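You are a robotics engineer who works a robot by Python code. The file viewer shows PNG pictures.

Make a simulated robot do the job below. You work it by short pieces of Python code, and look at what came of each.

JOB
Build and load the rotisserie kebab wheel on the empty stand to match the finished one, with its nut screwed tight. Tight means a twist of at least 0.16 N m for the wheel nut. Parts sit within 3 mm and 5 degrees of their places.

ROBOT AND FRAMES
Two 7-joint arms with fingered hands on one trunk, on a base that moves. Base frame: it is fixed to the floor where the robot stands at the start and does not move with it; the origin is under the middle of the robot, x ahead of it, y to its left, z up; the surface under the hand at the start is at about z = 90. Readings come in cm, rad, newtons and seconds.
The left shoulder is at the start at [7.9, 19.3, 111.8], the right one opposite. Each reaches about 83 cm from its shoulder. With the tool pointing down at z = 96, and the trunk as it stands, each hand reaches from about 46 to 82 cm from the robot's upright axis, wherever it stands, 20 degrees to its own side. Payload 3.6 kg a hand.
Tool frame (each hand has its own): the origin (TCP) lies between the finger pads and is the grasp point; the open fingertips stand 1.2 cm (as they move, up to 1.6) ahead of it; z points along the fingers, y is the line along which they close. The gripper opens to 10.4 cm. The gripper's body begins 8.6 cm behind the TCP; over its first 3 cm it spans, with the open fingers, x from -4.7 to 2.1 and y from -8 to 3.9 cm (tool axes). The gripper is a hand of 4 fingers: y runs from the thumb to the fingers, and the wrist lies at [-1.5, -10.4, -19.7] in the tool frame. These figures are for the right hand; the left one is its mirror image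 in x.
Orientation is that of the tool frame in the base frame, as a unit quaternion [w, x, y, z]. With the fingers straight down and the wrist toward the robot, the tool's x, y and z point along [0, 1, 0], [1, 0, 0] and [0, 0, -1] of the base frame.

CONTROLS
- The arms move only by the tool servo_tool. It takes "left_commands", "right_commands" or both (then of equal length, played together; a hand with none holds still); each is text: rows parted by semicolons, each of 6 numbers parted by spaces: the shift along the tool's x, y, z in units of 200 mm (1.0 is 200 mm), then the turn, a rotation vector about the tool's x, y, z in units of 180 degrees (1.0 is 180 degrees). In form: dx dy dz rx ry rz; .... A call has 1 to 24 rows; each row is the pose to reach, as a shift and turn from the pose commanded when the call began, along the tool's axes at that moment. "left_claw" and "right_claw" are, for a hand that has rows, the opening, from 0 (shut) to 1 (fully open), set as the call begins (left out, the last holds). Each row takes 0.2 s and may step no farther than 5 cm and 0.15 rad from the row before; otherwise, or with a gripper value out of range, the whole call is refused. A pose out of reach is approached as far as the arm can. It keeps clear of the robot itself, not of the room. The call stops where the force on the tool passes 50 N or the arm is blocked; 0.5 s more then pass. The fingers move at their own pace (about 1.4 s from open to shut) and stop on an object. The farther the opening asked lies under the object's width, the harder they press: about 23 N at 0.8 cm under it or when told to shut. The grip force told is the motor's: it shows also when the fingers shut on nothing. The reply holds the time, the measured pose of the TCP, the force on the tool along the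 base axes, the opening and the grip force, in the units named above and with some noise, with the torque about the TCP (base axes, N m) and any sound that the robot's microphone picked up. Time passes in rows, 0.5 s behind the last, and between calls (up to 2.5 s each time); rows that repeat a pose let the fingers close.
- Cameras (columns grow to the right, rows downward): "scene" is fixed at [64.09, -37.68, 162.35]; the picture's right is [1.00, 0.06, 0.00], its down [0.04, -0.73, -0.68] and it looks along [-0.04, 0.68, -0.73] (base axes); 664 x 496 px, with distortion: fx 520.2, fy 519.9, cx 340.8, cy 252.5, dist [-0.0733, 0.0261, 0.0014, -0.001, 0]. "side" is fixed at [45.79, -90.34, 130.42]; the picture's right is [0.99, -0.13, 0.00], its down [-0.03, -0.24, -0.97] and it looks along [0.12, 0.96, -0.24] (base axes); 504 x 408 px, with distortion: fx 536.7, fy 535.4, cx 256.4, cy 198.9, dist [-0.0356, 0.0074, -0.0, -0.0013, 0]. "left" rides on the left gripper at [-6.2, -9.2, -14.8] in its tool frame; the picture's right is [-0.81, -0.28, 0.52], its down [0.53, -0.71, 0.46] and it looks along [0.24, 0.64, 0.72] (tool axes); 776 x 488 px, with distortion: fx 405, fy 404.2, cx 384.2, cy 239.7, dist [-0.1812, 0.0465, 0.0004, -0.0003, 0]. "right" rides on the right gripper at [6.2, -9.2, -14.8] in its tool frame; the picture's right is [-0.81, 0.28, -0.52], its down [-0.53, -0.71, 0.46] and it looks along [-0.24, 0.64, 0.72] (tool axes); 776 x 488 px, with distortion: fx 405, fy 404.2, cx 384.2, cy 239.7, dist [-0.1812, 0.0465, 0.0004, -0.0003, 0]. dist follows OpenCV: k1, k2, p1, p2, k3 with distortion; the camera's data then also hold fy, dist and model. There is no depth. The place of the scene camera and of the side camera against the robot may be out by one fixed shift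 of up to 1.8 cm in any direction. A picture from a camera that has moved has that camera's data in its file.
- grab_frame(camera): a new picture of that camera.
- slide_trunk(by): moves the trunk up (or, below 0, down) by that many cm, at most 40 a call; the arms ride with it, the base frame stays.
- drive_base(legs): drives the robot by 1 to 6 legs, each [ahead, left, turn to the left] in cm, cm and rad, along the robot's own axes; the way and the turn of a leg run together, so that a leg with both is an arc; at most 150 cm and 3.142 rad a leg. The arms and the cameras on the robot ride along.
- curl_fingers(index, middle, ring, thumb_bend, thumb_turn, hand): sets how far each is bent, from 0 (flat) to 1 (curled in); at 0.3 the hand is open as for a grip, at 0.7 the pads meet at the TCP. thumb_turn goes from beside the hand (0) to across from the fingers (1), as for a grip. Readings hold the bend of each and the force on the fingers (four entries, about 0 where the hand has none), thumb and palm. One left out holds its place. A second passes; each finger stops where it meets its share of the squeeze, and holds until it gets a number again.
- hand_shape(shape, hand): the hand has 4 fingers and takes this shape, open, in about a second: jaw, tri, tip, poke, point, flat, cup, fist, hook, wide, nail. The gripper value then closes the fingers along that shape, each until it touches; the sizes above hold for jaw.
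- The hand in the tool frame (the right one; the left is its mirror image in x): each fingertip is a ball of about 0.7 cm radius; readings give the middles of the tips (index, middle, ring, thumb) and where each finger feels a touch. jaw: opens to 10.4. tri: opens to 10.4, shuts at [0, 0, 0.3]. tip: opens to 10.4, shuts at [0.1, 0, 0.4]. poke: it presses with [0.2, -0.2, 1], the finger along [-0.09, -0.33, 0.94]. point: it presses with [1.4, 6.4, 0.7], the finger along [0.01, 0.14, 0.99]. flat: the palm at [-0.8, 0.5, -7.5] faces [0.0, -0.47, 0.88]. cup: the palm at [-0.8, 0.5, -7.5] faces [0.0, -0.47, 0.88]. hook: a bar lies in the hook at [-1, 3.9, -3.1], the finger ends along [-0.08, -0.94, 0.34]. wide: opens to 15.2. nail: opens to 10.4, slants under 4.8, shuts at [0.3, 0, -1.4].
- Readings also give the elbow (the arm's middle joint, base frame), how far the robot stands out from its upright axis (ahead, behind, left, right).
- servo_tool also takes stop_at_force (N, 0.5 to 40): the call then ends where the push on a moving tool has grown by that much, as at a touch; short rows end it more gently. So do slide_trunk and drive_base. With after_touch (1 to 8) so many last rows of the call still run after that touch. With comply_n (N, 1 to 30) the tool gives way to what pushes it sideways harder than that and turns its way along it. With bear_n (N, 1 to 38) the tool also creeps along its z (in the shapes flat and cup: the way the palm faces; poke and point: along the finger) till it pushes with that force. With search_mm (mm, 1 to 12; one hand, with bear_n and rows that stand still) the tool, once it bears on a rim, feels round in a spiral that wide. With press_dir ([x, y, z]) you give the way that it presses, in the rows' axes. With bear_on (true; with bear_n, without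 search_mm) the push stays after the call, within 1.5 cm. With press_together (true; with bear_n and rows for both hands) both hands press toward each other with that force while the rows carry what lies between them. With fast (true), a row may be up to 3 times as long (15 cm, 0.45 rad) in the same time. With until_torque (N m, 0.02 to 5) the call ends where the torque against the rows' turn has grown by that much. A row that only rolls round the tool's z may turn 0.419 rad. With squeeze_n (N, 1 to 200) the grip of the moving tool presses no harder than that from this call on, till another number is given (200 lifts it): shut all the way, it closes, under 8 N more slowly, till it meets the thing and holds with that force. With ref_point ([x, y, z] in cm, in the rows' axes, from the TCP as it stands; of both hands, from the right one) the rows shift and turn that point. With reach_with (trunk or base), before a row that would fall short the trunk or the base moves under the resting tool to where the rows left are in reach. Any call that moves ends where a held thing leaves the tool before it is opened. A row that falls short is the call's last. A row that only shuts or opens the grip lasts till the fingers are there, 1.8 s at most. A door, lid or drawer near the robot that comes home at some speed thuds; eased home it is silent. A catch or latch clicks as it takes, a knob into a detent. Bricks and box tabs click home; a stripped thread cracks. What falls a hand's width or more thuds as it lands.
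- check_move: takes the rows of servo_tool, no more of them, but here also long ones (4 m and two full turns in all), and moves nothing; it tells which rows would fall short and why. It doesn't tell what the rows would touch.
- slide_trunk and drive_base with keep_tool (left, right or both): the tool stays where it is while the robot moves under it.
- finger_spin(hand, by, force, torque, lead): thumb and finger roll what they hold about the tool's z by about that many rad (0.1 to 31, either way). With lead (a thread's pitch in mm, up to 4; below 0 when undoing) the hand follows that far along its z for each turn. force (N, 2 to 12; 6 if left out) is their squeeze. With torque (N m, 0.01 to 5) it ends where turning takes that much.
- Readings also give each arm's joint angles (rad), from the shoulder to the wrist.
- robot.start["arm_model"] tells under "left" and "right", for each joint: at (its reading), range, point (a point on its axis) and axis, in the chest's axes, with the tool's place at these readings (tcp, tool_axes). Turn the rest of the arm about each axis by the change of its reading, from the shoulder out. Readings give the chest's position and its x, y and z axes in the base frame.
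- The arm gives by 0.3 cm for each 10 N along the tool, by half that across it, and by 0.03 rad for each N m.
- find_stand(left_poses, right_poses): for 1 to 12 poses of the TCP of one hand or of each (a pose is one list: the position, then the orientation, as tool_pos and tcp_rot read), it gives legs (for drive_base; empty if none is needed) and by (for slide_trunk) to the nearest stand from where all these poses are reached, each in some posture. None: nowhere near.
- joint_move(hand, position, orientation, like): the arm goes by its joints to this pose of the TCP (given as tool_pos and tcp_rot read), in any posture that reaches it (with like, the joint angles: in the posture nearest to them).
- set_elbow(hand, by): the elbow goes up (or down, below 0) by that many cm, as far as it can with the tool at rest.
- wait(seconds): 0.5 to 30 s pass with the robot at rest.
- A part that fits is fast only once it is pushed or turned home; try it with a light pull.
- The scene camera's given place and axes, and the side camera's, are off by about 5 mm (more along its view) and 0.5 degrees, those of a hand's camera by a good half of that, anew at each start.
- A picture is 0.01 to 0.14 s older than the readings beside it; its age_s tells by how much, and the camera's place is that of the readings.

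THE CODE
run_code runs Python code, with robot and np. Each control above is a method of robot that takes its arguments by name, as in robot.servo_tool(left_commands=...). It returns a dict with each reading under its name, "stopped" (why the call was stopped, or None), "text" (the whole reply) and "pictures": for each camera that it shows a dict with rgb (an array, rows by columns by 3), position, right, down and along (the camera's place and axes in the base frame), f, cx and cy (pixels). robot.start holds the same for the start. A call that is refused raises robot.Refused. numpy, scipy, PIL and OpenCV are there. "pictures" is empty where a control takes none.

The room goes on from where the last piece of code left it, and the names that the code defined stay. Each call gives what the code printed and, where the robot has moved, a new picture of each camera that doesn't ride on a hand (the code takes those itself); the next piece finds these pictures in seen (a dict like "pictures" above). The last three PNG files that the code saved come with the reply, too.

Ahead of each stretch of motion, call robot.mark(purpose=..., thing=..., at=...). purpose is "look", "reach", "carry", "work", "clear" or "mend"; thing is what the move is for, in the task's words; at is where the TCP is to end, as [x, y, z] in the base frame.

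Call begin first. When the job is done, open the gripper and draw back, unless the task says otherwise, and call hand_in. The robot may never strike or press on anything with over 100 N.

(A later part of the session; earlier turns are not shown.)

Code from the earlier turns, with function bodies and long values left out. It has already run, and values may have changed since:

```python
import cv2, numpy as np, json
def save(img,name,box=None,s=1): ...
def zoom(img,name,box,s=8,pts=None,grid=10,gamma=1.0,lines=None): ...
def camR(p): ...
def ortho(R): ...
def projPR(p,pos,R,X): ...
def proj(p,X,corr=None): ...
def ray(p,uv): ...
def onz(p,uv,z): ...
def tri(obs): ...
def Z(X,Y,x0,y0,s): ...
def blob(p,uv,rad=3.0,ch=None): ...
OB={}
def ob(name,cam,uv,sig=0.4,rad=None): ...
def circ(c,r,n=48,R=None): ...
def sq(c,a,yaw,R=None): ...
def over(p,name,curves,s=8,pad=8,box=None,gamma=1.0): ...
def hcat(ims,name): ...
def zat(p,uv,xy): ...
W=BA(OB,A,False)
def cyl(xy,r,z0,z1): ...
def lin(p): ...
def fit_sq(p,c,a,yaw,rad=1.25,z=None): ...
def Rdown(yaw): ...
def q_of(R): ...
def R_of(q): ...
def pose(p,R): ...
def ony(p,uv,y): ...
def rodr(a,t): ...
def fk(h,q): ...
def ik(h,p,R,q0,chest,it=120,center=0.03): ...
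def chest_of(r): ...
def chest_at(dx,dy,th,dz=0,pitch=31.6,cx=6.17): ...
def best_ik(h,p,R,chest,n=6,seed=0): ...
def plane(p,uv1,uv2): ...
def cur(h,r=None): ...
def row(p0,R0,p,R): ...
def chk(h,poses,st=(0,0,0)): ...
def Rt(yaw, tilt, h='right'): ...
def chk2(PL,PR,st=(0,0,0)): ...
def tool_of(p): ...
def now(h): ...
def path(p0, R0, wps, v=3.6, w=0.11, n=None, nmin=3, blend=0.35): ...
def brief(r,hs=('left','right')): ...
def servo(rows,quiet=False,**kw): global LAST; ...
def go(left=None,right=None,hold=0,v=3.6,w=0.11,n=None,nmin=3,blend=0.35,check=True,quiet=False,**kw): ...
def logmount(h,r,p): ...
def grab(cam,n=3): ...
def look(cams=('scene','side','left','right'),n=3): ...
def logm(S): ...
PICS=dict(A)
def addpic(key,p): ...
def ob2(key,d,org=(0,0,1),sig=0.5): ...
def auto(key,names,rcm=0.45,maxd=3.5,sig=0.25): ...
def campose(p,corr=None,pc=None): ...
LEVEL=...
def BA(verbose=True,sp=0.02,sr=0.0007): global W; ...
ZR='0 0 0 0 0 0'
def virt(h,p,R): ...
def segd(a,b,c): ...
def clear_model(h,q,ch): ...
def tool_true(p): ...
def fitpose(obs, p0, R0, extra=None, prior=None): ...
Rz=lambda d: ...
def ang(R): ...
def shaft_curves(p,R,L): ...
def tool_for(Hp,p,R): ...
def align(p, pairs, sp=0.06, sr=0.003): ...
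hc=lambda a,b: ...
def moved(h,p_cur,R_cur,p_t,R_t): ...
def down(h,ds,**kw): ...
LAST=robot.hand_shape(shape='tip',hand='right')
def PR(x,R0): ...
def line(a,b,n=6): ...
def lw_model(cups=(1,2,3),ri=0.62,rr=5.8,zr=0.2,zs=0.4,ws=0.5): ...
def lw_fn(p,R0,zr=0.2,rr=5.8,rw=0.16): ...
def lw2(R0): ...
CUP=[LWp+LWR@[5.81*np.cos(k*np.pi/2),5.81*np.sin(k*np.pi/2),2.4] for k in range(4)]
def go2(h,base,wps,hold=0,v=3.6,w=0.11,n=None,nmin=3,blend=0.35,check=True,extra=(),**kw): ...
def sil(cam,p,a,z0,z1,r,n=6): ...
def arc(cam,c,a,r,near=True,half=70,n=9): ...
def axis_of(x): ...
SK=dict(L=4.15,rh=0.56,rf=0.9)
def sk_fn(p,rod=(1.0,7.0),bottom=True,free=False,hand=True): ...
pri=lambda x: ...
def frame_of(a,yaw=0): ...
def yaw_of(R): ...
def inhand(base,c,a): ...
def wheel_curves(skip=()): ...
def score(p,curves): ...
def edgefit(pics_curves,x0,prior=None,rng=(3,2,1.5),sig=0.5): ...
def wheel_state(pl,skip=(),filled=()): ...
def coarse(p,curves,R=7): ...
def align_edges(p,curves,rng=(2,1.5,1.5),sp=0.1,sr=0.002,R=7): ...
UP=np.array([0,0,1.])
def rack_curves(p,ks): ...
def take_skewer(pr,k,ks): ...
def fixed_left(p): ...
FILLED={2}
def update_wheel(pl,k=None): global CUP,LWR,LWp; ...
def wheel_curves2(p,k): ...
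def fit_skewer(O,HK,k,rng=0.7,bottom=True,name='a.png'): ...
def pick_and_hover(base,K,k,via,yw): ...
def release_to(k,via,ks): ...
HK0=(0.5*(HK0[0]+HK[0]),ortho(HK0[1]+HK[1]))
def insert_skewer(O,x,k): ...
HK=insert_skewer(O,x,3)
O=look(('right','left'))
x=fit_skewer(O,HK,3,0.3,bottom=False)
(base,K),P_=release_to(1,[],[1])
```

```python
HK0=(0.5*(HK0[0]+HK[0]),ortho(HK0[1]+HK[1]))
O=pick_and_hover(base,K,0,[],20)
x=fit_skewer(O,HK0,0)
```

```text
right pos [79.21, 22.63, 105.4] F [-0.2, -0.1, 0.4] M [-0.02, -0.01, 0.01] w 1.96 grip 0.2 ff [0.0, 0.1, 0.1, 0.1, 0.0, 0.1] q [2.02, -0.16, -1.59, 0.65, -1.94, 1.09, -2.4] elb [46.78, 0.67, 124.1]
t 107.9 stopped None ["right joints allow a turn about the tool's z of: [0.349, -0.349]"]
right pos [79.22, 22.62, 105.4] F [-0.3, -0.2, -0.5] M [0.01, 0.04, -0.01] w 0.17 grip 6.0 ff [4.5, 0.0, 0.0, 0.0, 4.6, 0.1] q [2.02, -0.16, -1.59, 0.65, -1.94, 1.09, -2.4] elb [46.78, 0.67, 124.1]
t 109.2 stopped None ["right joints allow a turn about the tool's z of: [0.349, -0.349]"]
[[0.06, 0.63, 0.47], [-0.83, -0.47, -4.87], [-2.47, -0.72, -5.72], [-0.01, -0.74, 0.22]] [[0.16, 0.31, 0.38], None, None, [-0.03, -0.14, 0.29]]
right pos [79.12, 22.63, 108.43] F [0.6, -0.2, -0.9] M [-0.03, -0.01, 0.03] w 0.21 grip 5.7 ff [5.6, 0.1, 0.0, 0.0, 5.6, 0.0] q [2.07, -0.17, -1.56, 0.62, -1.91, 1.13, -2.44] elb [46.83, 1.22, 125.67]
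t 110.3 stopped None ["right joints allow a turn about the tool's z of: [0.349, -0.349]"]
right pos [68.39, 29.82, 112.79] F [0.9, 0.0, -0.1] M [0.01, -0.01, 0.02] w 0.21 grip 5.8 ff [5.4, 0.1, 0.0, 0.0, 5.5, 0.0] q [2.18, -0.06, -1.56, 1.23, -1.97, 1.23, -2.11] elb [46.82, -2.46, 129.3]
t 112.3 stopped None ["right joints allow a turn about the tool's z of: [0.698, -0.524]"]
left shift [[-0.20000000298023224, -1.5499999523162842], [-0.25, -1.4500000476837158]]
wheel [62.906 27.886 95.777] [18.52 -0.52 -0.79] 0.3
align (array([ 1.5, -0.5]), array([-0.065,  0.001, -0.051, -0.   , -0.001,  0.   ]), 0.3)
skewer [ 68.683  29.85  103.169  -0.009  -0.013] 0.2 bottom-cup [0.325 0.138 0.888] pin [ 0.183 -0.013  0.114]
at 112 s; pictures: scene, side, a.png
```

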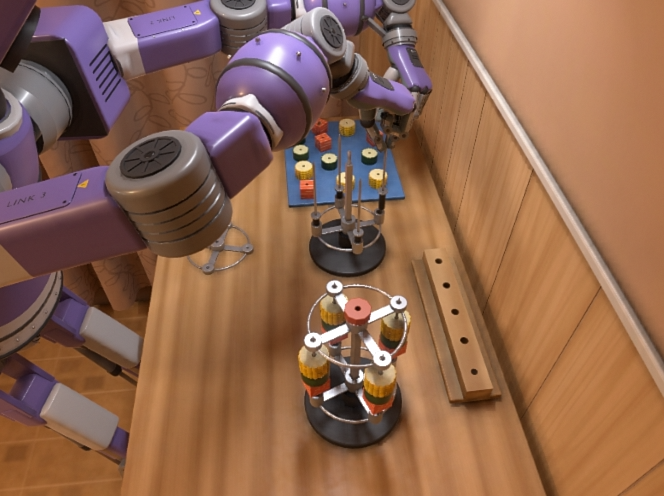

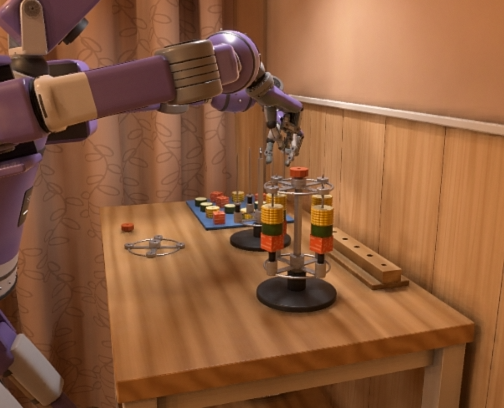

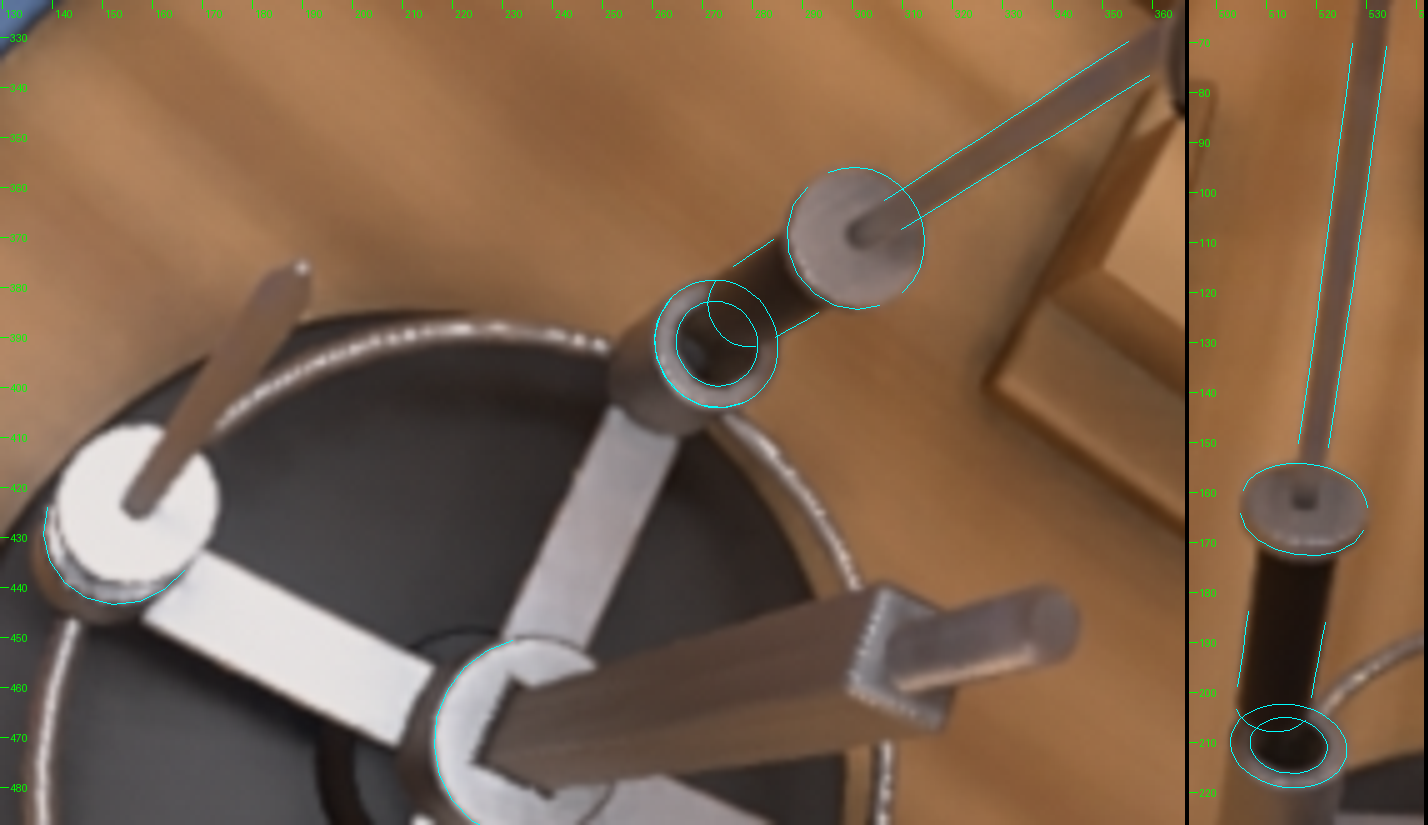

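```python
HK=insert_skewer(O,x,0)
O=look(('right','left')); logm(O)
x=fit_skewer(O,HK,0,0.3,bottom=False)
zoom(O['left'],'b.png',(440,0,776,330),3,grid=20)
```

```text
right pos [68.2, 29.76, 109.78] F [0.3, 0.1, 1.6] M [0.03, 0.02, 0.03] w 0.0 grip 5.9 ff [5.9, 0.0, 0.0, 0.1, 5.6, 0.1] q [2.13, -0.06, -1.6, 1.24, -2.01, 1.21, -2.08] elb [47.46, -2.1, 127.59]
t 115.3 stopped stopped in row 13 (right hand): the force on the tool changed by as much as was asked; the commanded pose now lies on the row's line, as far along as the tool got ["right joints allow a turn about the tool's z of: [0.698, -0.524]", "stopped in row 13 (right hand): the force on the tool changed by as much as was asked; the commanded pose now lies on the row's line, as far along as the tool got"]
left shift [[-0.5, -1.7400000095367432], [-0.41999998688697815, -1.5499999523162842]]
wheel [62.967 27.891 95.777] [18.55 -0.18 -1.01] 0.41
align (array([ 1.5, -1. ]), array([-0.004, -0.003, -0.04 , -0.   , -0.   ,  0.   ]), 0.49)
skewer [ 68.527  29.74  100.081  -0.004   0.007] 0.2 bottom-cup [ 0.074 -0.069 -2.159] pin [ 0.147  0.042 -0.027]
at 115 s; pictures: scene, side, a.png, b.png
```

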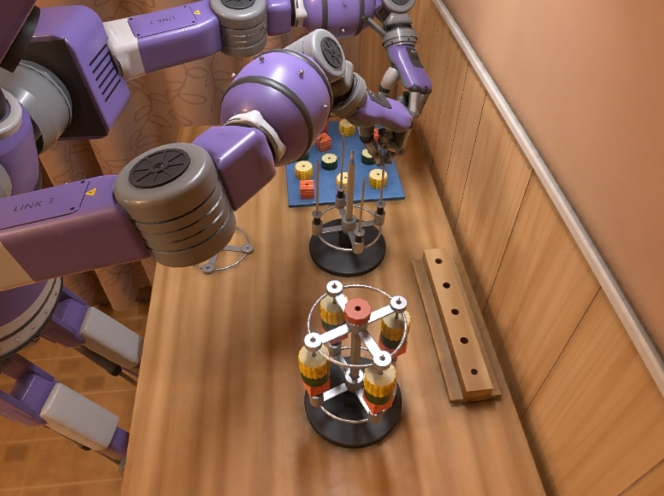

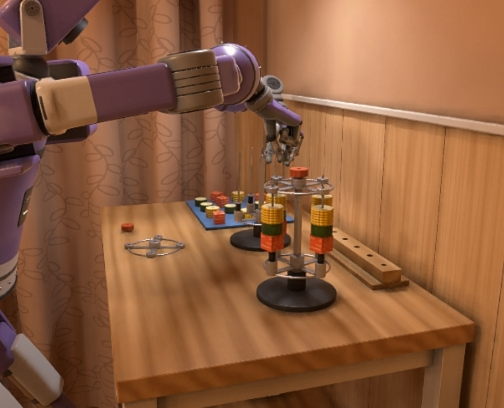

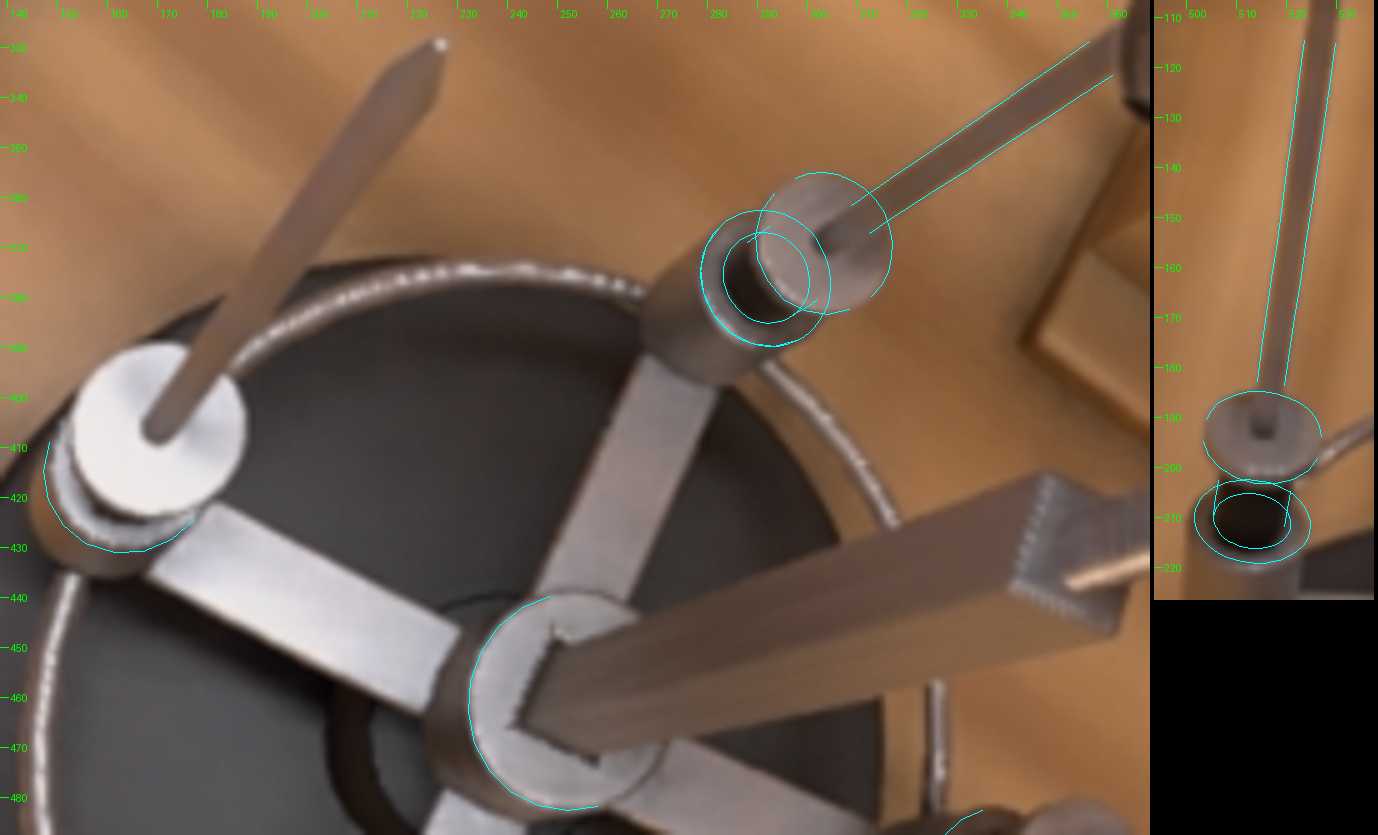

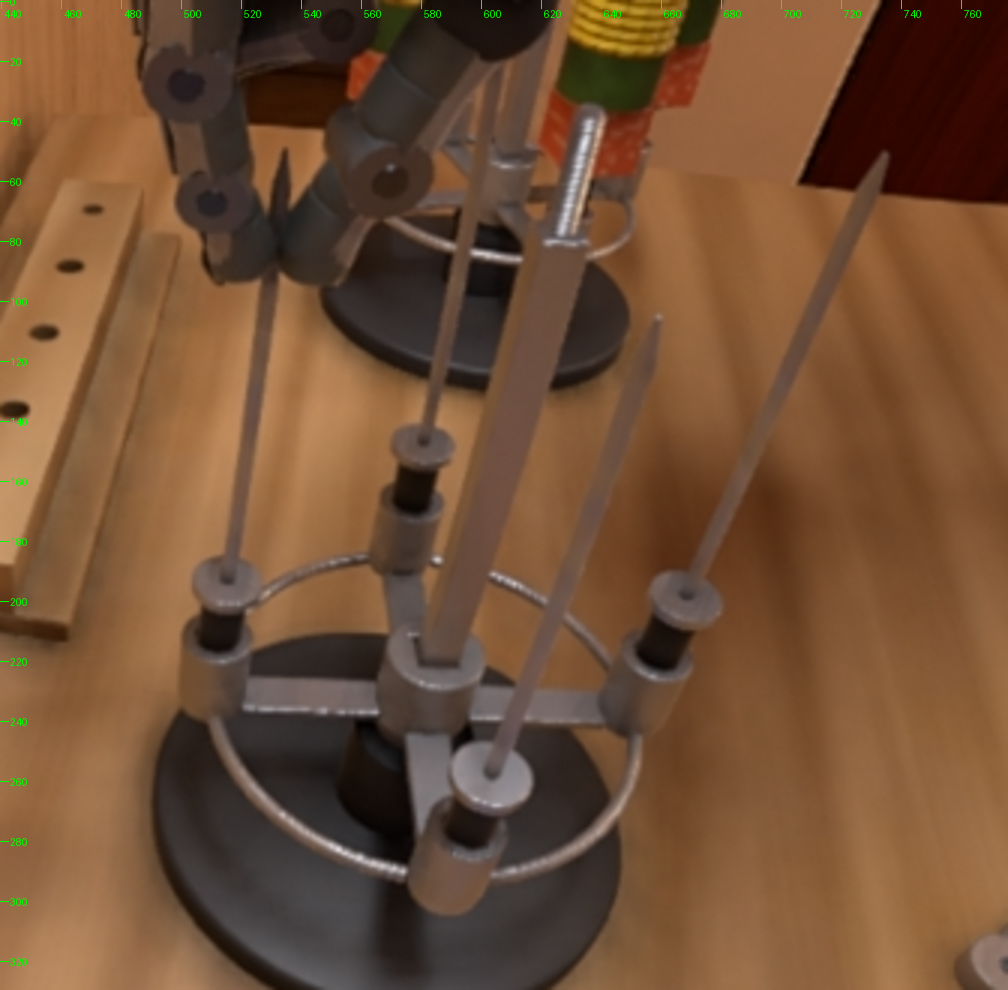

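```python
FILLED.add(0)
for k in ['M1','C1','Z2','tNL']: print(k,W[k])
trz=W['tNL'][2]; ps=PICS['scene']
for k in ['M2','M3','M4']: W[k]=onz(ps,OB[k]['scene'][0],W['M1'][2]); print(k,W[k])
def cube_curves(cam,c,R,a,h,top=True,vis=None):
    # c: centre of the top face; visible edges only
    cv=[]; n=[R@np.array(v,float) for v in ([1,0,0],[0,1,0],[-1,0,0],[0,-1,0])]; z=R[:,2]
    fv=[(cam-(c+n[i]*a/2-z*h/2))@n[i]>0.3 for i in range(4)]
    for i in range(4):
        p0=c+(n[i]+n[i-1])*a/2; p1=c+(n[i]+n[(i+1)%4])*a/2
        if not fv[i] or top: cv.append((line(p0,p1,7),0))
        if fv[i]: cv.append((line(p0-z*h,p1-z*h,7),0))
        if fv[i]!=fv[(i+1)%4]: cv.append((line(p1,p1-z*h,6),0))
    return cv
def cyl_curves(cam,c,a,r,h,top=True):
    cv=sil(cam,c,a,-h+0.3,-0.3,r,6)+[arc(cam,c,a,r,False,80,14),arc(cam,c-h*a,a,r,True,75,14)]
    if top: cv.append(arc(cam,c,a,r,True,75,12))
    return cv
def mk_cube(p,c):
    cam=campose(p)[0]; return lambda x:cube_curves(cam,np.r_[x[:2],c[2]],Rz(x[2]),x[3],x[4],top=False)
MY={}
ims=[]
for k,y0 in dict(M1=4,M2=28,M3=-40,M4=33).items():
    pics=[PICS['scene']]+([PICS['left'],PICS['Ml'],PICS['Bl']] if k=='M1' else [])
    fs=[(p,mk_cube(p,W[k])) for p in pics]
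    y0=max(np.arange(-45,45,3),key=lambda y:sum(score(p,f(np.r_[W[k][:2],y,2.8,3.0])) for p,f in fs))
    x,sd,md=edgefit(fs,np.r_[W[k][:2],y0,2.8,3.0],prior=lambda x:np.r_[(x[:2]-W[k][:2])/0.03,(x[3]-2.8)/0.1,(x[4]-3)/0.1],rng=(2,1.5,1.5)); print(k,x,sd,md); MY[k]=x[2]
    ims.append(over(ps,None,[c for c,_ in fs[0][1](x)],10,pad=4))
for k,pics in dict(C2=['Ml','left','Fl'],Z3=['left','Bl','scene']).items():
    fs=[(PICS[q],(lambda cam:lambda x:cyl_curves(cam,x[:3],UP,x[3],x[4]))(campose(PICS[q])[0])) for q in pics]
    x,sd,md=edgefit(fs,np.r_[W[k],1.75,W[k][2]-trz],rng=(2,1.5,1.5)); print(k,x,md)
    ims.append(over(fs[0][0],None,[c for c,_ in fs[0][1](x)],5,pad=4))
hcat(ims,'a.png')
```

```text
M1 [54.015 41.59  93.9  ]
C1 [52.703 47.674 93.735]
Z2 [51.349 54.171 93.128]
tNL [50.55  38.364 90.835]
M2 [55.983 57.936 93.9  ]
M3 [54.628 63.932 93.9  ]
M4 [67.491 60.722 93.9  ]
M1 [54.002 41.605  6.624  2.724  2.815] [0.007 0.007 0.398 0.009 0.03 ] 0.16
M2 [56.    57.955 33.382  2.697  2.829] [0.02  0.027 2.378 0.044 0.056] 0.1
M3 [54.646 63.943 31.69   2.795  2.96 ] [0.023 0.029 4.181 0.07  0.079] 0.34
M4 [67.537 60.743 33.583  2.696  2.775] [0.021 0.027 2.966 0.044 0.052] 0.18
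C2 [61.694 44.408 93.708  1.807  2.471] 0.24
Z3 [57.832 51.543 93.069  1.658  2.143] 0.21
at 115 s; pictures: a.png
```

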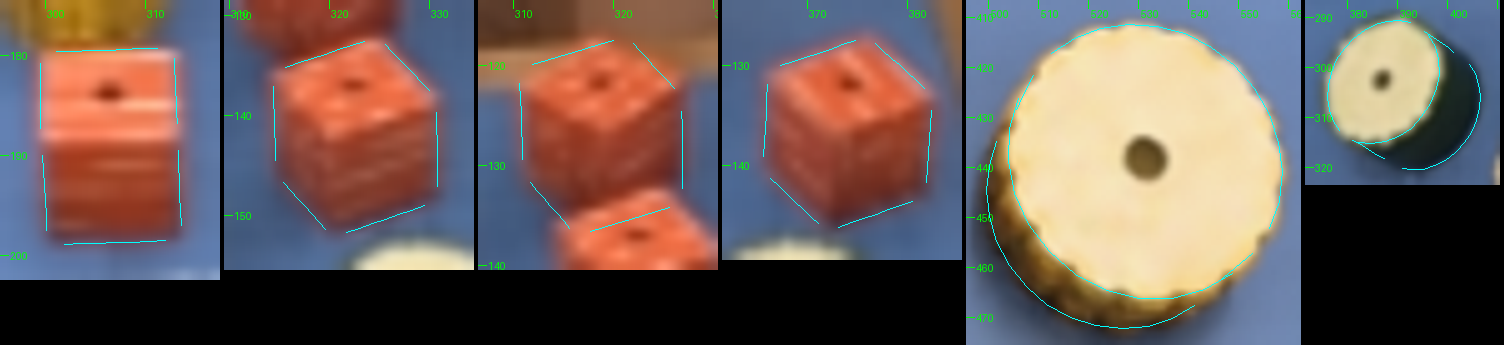

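```python
MY['M3']=45.
PYAW={0:-72,1:18,2:-72,3:18}
Rwait=([51,1,115],Rdown(45))
q=virt('right',*Rwait); print(proj(q,np.array(CUP)+[0,0,13.4]).round(),proj(q,np.array(CUP)+[0,0,2]).round(),proj(q,[[62.9,27.9,112.5]]).round())
def seq(m,yw,k):
    c=W[m]; t=CUP[k]
    return [([c[0],c[1],101],Rdown(yw)),([c[0],c[1],93.5],Rdown(yw)),([c[0],c[1],110],Rdown(yw)),([t[0],t[1],118.5],Rdown(PYAW[k])),([t[0],t[1],104.3],Rdown(PYAW[k])),([t[0],t[1],116],Rdown(PYAW[k]))]
for s in [seq('M1',6.6,3)+seq('M2',-57,0),seq('M3',-45,2)+seq('M4',33,1),seq('Z1',-30,0)+seq('C3',0,1),seq('C1',-50,2)+seq('C4',0,3)]:
    print(chk2(s,[([68,29,117],Rdown(20))]+[Rwait]*(len(s)-1)))
```

```text
[[391.  21.]
 [318. -17.]
 [308.  23.]
 [393.  65.]] [[341.  96.]
 [277.  68.]
 [264. 114.]
 [336. 143.]] [[358.  14.]]
every row is in reach
every row is in reach
every row is in reach
every row is in reach
at 115 s; pictures: scene, side
```

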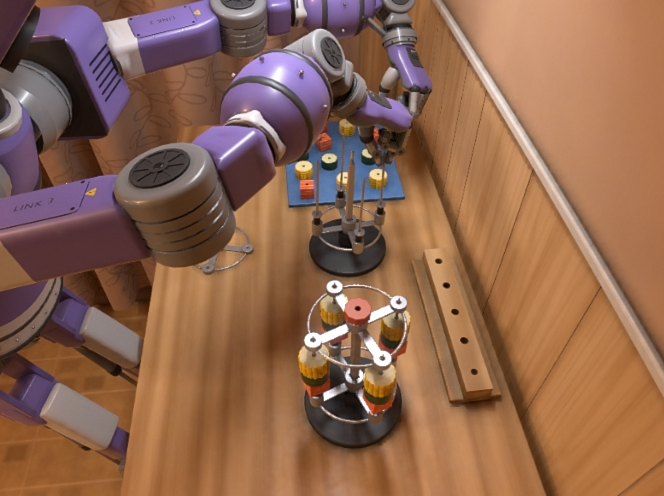

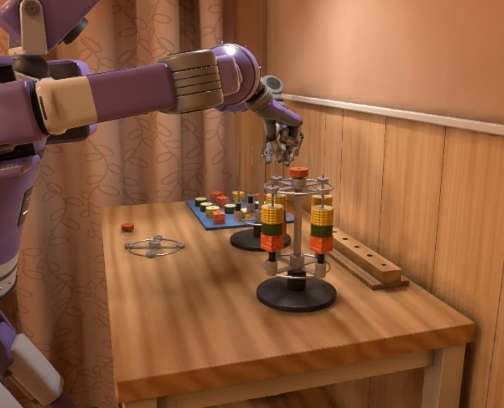

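```python
ch=chest_of(LAST); tg=np.vstack([np.array(CUP)+[0,0,17],np.array(CUP)+[0,0,13.4],np.array(CUP)+[0,0,2]]); out=[]
for x_ in (48,51,54):
  for y_ in (-4,1,5,9):
    for z_ in (107,110,113,116):
      for yw in (0,10,20,30):
        for tl in (0,15,30):
            R=Rt(yw,tl); q=virt('right',[x_,y_,z_],R); uv=proj(q,tg)
            if uv[:,1].min()<25 or uv[:,0].min()<40 or uv[:,0].max()>370: continue
            s=ik('right',[x_,y_,z_],R,LAST['right_joint angles'],ch,40)
            if s[1]>0.1 or s[3].min()<0.1: continue
            out.append((round(np.linalg.norm(q['position']-[63,28,112]),1),x_,y_,z_,yw,tl,round(s[3].min(),2),np.round(q['position']).tolist(),np.round(s[4][3]).tolist()))
for o in sorted(out)[::max(1,len(out)//25)]: print(o)
```

```text
(np.float64(31.2), 54, 9, 110, 0, 30, np.float64(0.13), [45.0, 7.0, 126.0], [38.0, -30.0, 123.0])
(np.float64(32.6), 54, 9, 113, 0, 30, np.float64(0.15), [45.0, 7.0, 129.0], [38.0, -30.0, 125.0])
(np.float64(33.4), 54, 9, 113, 10, 30, np.float64(0.22), [45.0, 5.0, 129.0], [37.0, -31.0, 124.0])
(np.float64(33.8), 54, 9, 116, 20, 15, np.float64(0.32), [45.0, 8.0, 132.0], [39.0, -28.0, 128.0])
(np.float64(34.3), 54, 9, 116, 0, 30, np.float64(0.18), [45.0, 7.0, 132.0], [38.0, -30.0, 126.0])
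(np.float64(34.6), 54, 9, 116, 30, 15, np.float64(0.38), [45.0, 6.0, 132.0], [39.0, -28.0, 127.0])
(np.float64(35.1), 51, 9, 113, 10, 30, np.float64(0.11), [42.0, 5.0, 129.0], [36.0, -31.0, 124.0])
(np.float64(35.6), 51, 9, 113, 20, 30, np.float64(0.19), [43.0, 4.0, 129.0], [36.0, -32.0, 123.0])
(np.float64(36.0), 54, 9, 116, 30, 30, np.float64(0.43), [47.0, 3.0, 132.0], [38.0, -30.0, 123.0])
(np.float64(36.6), 51, 9, 116, 10, 30, np.float64(0.14), [42.0, 5.0, 132.0], [36.0, -31.0, 125.0])
(np.float64(36.9), 54, 5, 116, 0, 30, np.float64(0.17), [45.0, 3.0, 132.0], [34.0, -33.0, 125.0])
(np.float64(37.5), 54, 5, 113, 30, 30, np.float64(0.4), [47.0, -1.0, 129.0], [34.0, -33.0, 122.0])
(np.float64(37.8), 51, 5, 113, 10, 30, np.float64(0.1), [42.0, 1.0, 129.0], [32.0, -34.0, 124.0])
(np.float64(38.4), 54, 5, 116, 20, 30, np.float64(0.33), [46.0, -0.0, 132.0], [34.0, -33.0, 124.0])
(np.float64(39.2), 51, 5, 116, 10, 30, np.float64(0.13), [42.0, 1.0, 132.0], [33.0, -34.0, 125.0])
(np.float64(39.8), 51, 5, 116, 20, 30, np.float64(0.22), [43.0, -0.0, 132.0], [33.0, -34.0, 124.0])
(np.float64(40.3), 51, 5, 116, 30, 30, np.float64(0.32), [44.0, -1.0, 132.0], [33.0, -33.0, 123.0])
(np.float64(40.7), 51, 1, 113, 10, 30, np.float64(0.12), [42.0, -3.0, 129.0], [28.0, -36.0, 123.0])
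(np.float64(41.4), 54, 1, 116, 20, 30, np.float64(0.35), [46.0, -4.0, 132.0], [31.0, -35.0, 124.0])
(np.float64(42.0), 54, 1, 116, 30, 30, np.float64(0.45), [47.0, -5.0, 132.0], [32.0, -34.0, 123.0])
(np.float64(43.3), 51, 1, 116, 30, 30, np.float64(0.34), [44.0, -5.0, 132.0], [30.0, -35.0, 123.0])
(np.float64(44.2), 48, 1, 116, 20, 30, np.float64(0.14), [40.0, -4.0, 132.0], [27.0, -36.0, 124.0])
(np.float64(44.7), 48, 1, 116, 30, 30, np.float64(0.23), [41.0, -5.0, 132.0], [28.0, -36.0, 123.0])
(np.float64(45.8), 51, -4, 116, 10, 30, np.float64(0.2), [42.0, -8.0, 132.0], [24.0, -37.0, 124.0])
(np.float64(46.6), 51, -4, 116, 20, 30, np.float64(0.29), [43.0, -9.0, 132.0], [25.0, -37.0, 124.0])
(np.float64(48.0), 48, -4, 116, 20, 30, np.float64(0.19), [40.0, -9.0, 132.0], [23.0, -38.0, 124.0])
at 115 s; pictures: none, as the robot has not moved
```

```python
robot.mark(purpose='clear',thing='skewer',at=[51.5,5.5,113])
r=servo({'right':[ZR]},right_claw=0.19,quiet=True)
LAST=robot.hand_shape(shape='tri',hand='left')
p,R=now('right'); c=W['M1']
robot.mark(purpose='reach',thing='meat cube',at=[c[0],c[1],93.6])
r=go(right=[(p+[0,0,7],R),([60,14,117],Rt(17,15)),([51.5,5.5,113],Rt(15,30))],left=[([62,46,105],Rt(-20,10,'left')),([c[0],c[1],99.5],Rdown(MY['M1']))],left_claw=0.39,blend=0.25)
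print(LAST['left_fingertips'])
Q=look(); logm(Q)
zoom(Q['left'],'a.png',(0,0,776,488),2,grid=50,pts=proj(Q['left'],np.array(list(W.values()))))
zoom(Q['right'],'b.png',(0,0,500,330),3,grid=50,pts=proj(Q['right'],np.vstack([CUP,list(W.values())])))
```

```text
left pos [53.97, 41.61, 99.43] F [0.0, -0.4, -0.2] M [0.01, 0.0, -0.01] w 3.99 grip 0.1 ff [0.0, 0.0, 0.1, 0.0, 0.1, 0.0] q [-0.61, 1.72, 0.83, 2.34, 0.89, -1.09, 1.22] elb [23.22, 61.78, 124.48]
right pos [51.49, 5.61, 113.08] F [-0.9, 0.1, -0.9] M [0.02, -0.02, 0.01] w 1.78 grip 0.1 ff [0.0, 0.0, 0.1, 0.0, 0.0, 0.0] q [1.95, 1.11, -1.28, 2.35, -1.72, 1.03, -1.91] elb [33.03, -33.58, 123.14]
t 121.0 stopped None ["left joints allow a turn about the tool's z of: [3.84, -1.92]", "right joints allow a turn about the tool's z of: [5.76, -0.524]"]
[[-0.84, 2.74, 0.38], [0.93, 2.66, 0.41], [2.55, -0.74, -5.43], [-0.04, -2.73, 0.31]]
at 121 s; pictures: scene, side, a.png, b.png
```

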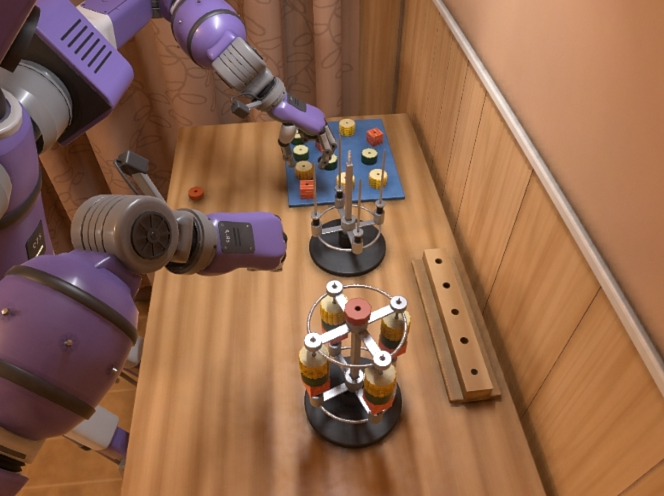

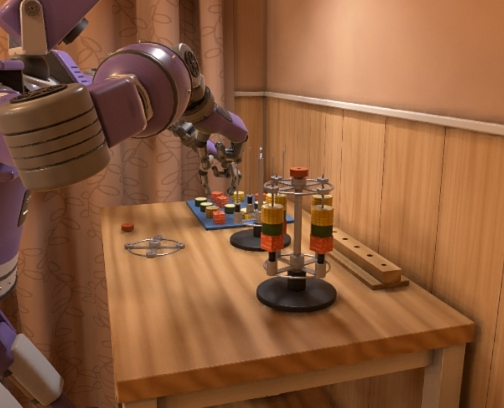

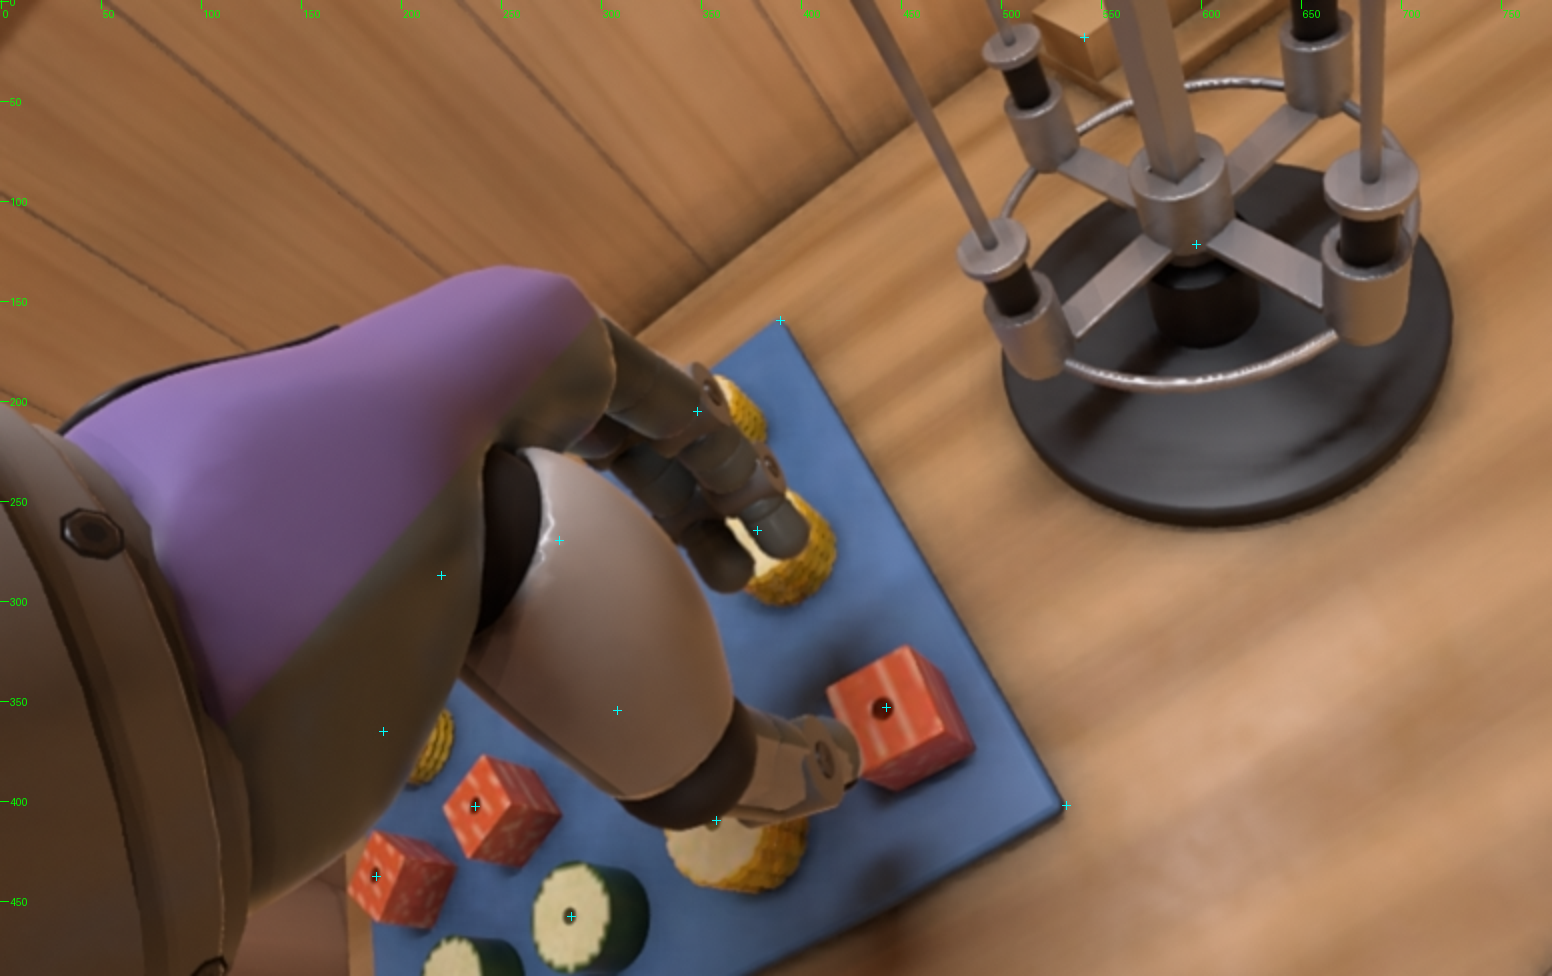

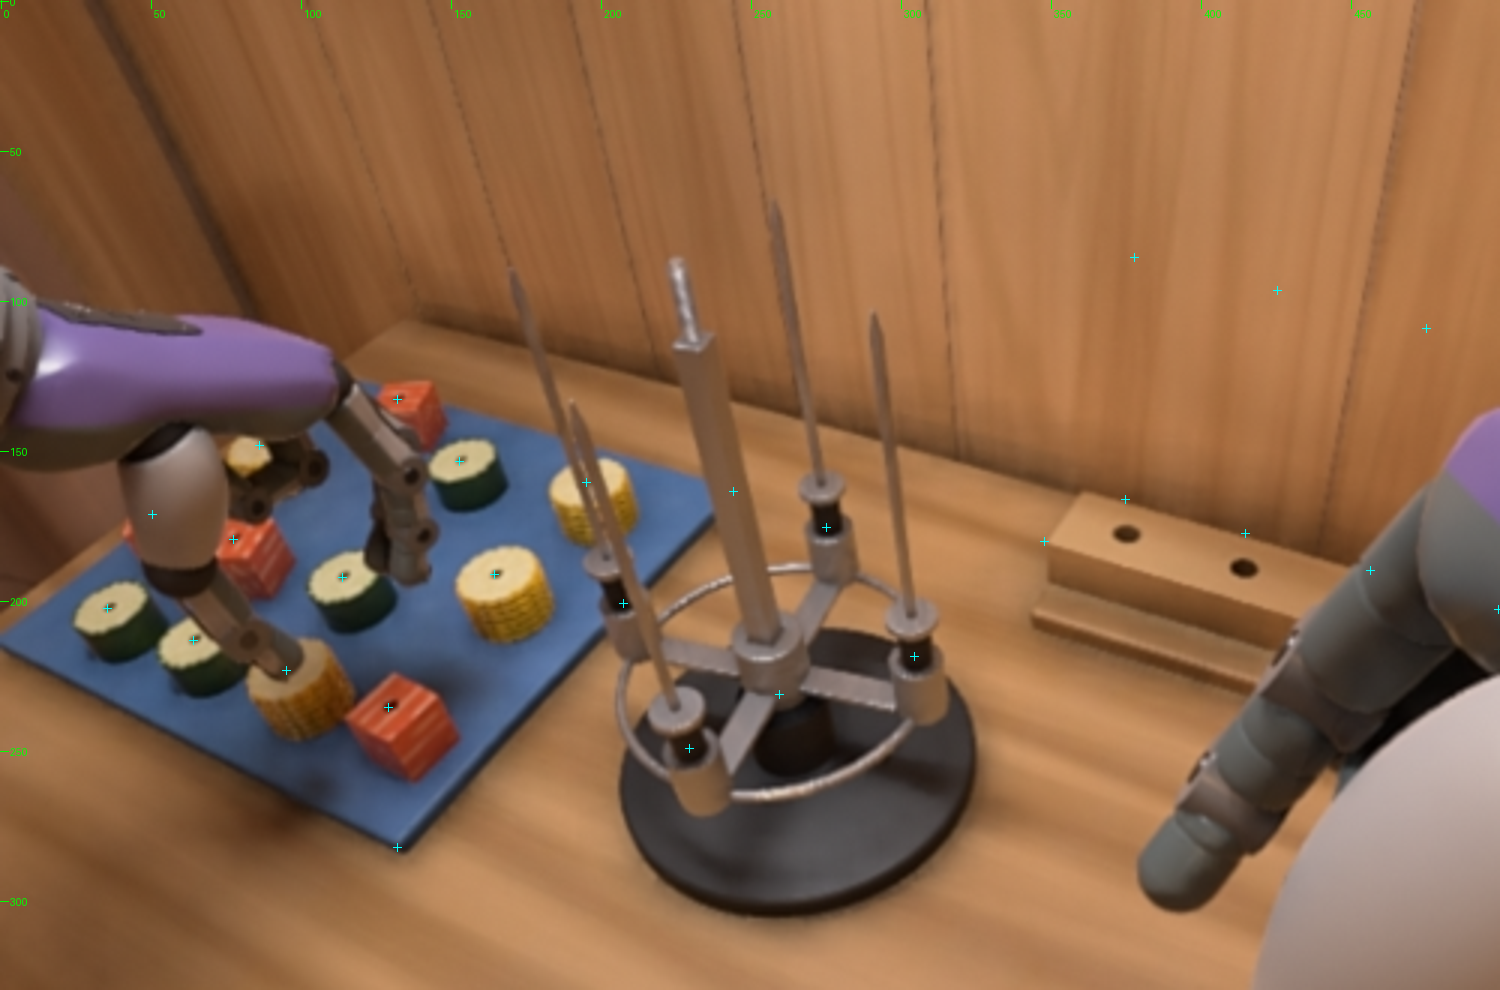

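```python
addpic('Ql',Q['left']); addpic('Qr',Q['right'])
auto('Ql',['M1','M2','M3','Z2'],0.6,4); auto('Qr',['M1','C2','C3','Z3','Z4','Z1','M4','M2'],0.45,2.5,0.3)
ob2('Ql',dict(tNL=(1062,804),tNR=(779,319)),(0,0,2),1.0); ob2('Qr',dict(tNL=(400,846),rk5=(1047,539)),(0,0,3),0.8)
LEVEL.append(['M1','M2','M3','M4'])
BA(False,0.08,0.002)
for k in ['M1','M2','M3','M4','stand','tNL']: print(k,W[k])
pl=Q['left']; ims=[]
for k in ['M2','M3']:
    fs=[(p,mk_cube(p,W[k])) for p in (pl,PICS['scene'])]
    x,sd,md=edgefit(fs,np.r_[W[k][:2],MY[k],2.7,2.8],prior=lambda x:np.r_[(x[:2]-W[k][:2])/0.03,(x[3]-2.7)/0.03,(x[4]-2.8)/0.1],rng=(2,1.5,1.5)); print(k,x,md); MY[k]=x[2]
    ims.append(over(pl,None,[c for c,_ in fs[0][1](x)],6,pad=4))
def rod_fn(p,zs=(1.2,10.4),flange=True):
    cam=campose(p)[0]
    def fn(x):
        c=x[:3]; a=axis_of(x); cv=sil(cam,c,a,zs[0],zs[1],0.2 if p['cam'] in('left','right') else 0.22,14)
        if flange: cv+=[arc(cam,c-0.25*a,a,0.88,True,80),arc(cam,c,a,0.88,False,85,10)]
        return cv
    return fn
def fit_rod(pics,x0,zs=(1.2,10.4),flange=True,rng=0.7,sb=0.1):
    fs=[(p,rod_fn(p,zs,flange)) for p in pics]; g=np.arange(-rng,rng+.01,0.1)
    x=max((x0+[0,0,0,dx/11,dy/11] for dx in g for dy in g),key=lambda x:sum(score(p,f(x)[:2]) for p,f in fs))
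    x,sd,md=edgefit(fs,x,prior=lambda x:(x[:3]-x0[:3])/sb,rng=(2,1.5,1.2))
    return x,sd,md,fs
ROD={}; cvs={'right':[],'scene':[]}
for k in range(4):
    x,sd,md,fs=fit_rod([Q['right'],Q['scene'],Q['left']],np.r_[CUP[k][:2],100.15,0,0]); ROD[k]=x
    print(k,x,md,'tip',x[:3]+axis_of(x)*11.43)
    for p,f in fs[:2]: cvs[p['cam']]+=[c for c,_ in f(x)]+[circ(x[:3]+axis_of(x)*11.43,0.08,8)]
hcat(ims,'a.png'); hcat([over(Q['right'],None,cvs['right'],5),over(Q['scene'],None,cvs['scene'],9)],'b.png')
```

```text
Ql {'M1': [-1.9, 0.5], 'M2': [-0.4, -0.2], 'M3': [-0.5, -0.5], 'Z2': [-1.0, -0.1]}
Qr {'M1': [0.6, -0.4], 'C2': [0.6, -0.3], 'C3': [-1.1, 0.9], 'Z3': [0.6, -0.6], 'Z4': [0.6, -0.6], 'Z1': [0.7, -0.6], 'M4': [0.6, -0.4], 'M2': [0.6, -0.4]}
cost 55.70456568587586 n 612
[[ 0.533  1.026 -0.437 -0.006  0.01  -0.001]
 [ 0.614  0.32  -0.503  0.001  0.003 -0.002]
 [ 0.023 -0.098  0.253 -0.002 -0.004 -0.001]
 [-0.254  0.007  0.286 -0.002  0.003 -0.001]]
left [-0.055  0.006  0.066  0.    -0.001 -0.   ] rms 0.26
right [-0.008  0.009  0.031  0.002 -0.    -0.001] rms 0.31
Bl [-0.011  0.029 -0.024 -0.001  0.     0.   ] rms 0.05
Br [-0.013 -0.023 -0.026 -0.001 -0.    -0.   ] rms 0.05
Cl [-0.006 -0.061 -0.006  0.001 -0.001 -0.   ] rms 0.1
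Cr [-0.041 -0.007 -0.032 -0.001 -0.001  0.   ] rms 0.36
Dl [ 0.008  0.01   0.013 -0.     0.     0.001] rms 0.19
Fl [ 0.007  0.02   0.012 -0.    -0.    -0.001] rms 0.23
Fr [ 0.029  0.054  0.06   0.     0.001 -0.001] rms 0.28
Gr [ 0.14  -0.105  0.093  0.002 -0.     0.001] rms 0.21
Mr [-0.048  0.035 -0.077 -0.001  0.002  0.003] rms 0.23
Ml [ 0.02  -0.003 -0.013  0.     0.001  0.   ] rms 0.24
Ql [ 0.034 -0.027 -0.025 -0.     0.    -0.   ] rms 0.23
Qr [-0.024  0.008 -0.016 -0.001 -0.    -0.001] rms 0.47
M1 [53.948 41.639 93.927]
M2 [55.923 57.938 93.93 ]
M3 [54.591 63.969 93.931]
M4 [67.438 60.754 93.93 ]
stand [62.831 27.98  94.742]
tNL [50.52  38.391 90.88 ]
M2 [55.943 57.956 33.004  2.711  2.756] 0.07
M3 [54.608 63.98  53.636  2.713  2.716] 0.17
0 [ 68.415  29.781 100.322  -0.006  -0.01 ] 0.23 tip [ 68.342  29.671 111.751]
1 [ 61.022  33.494 100.333  -0.001   0.002] 0.22 tip [ 61.005  33.512 111.763]
2 [ 57.319  26.083 100.314  -0.002  -0.004] 0.22 tip [ 57.296  26.041 111.744]
3 [ 64.711  22.412 100.315  -0.001  -0.006] 0.15 tip [ 64.699  22.343 111.744]
at 121 s; pictures: a.png, b.png
```

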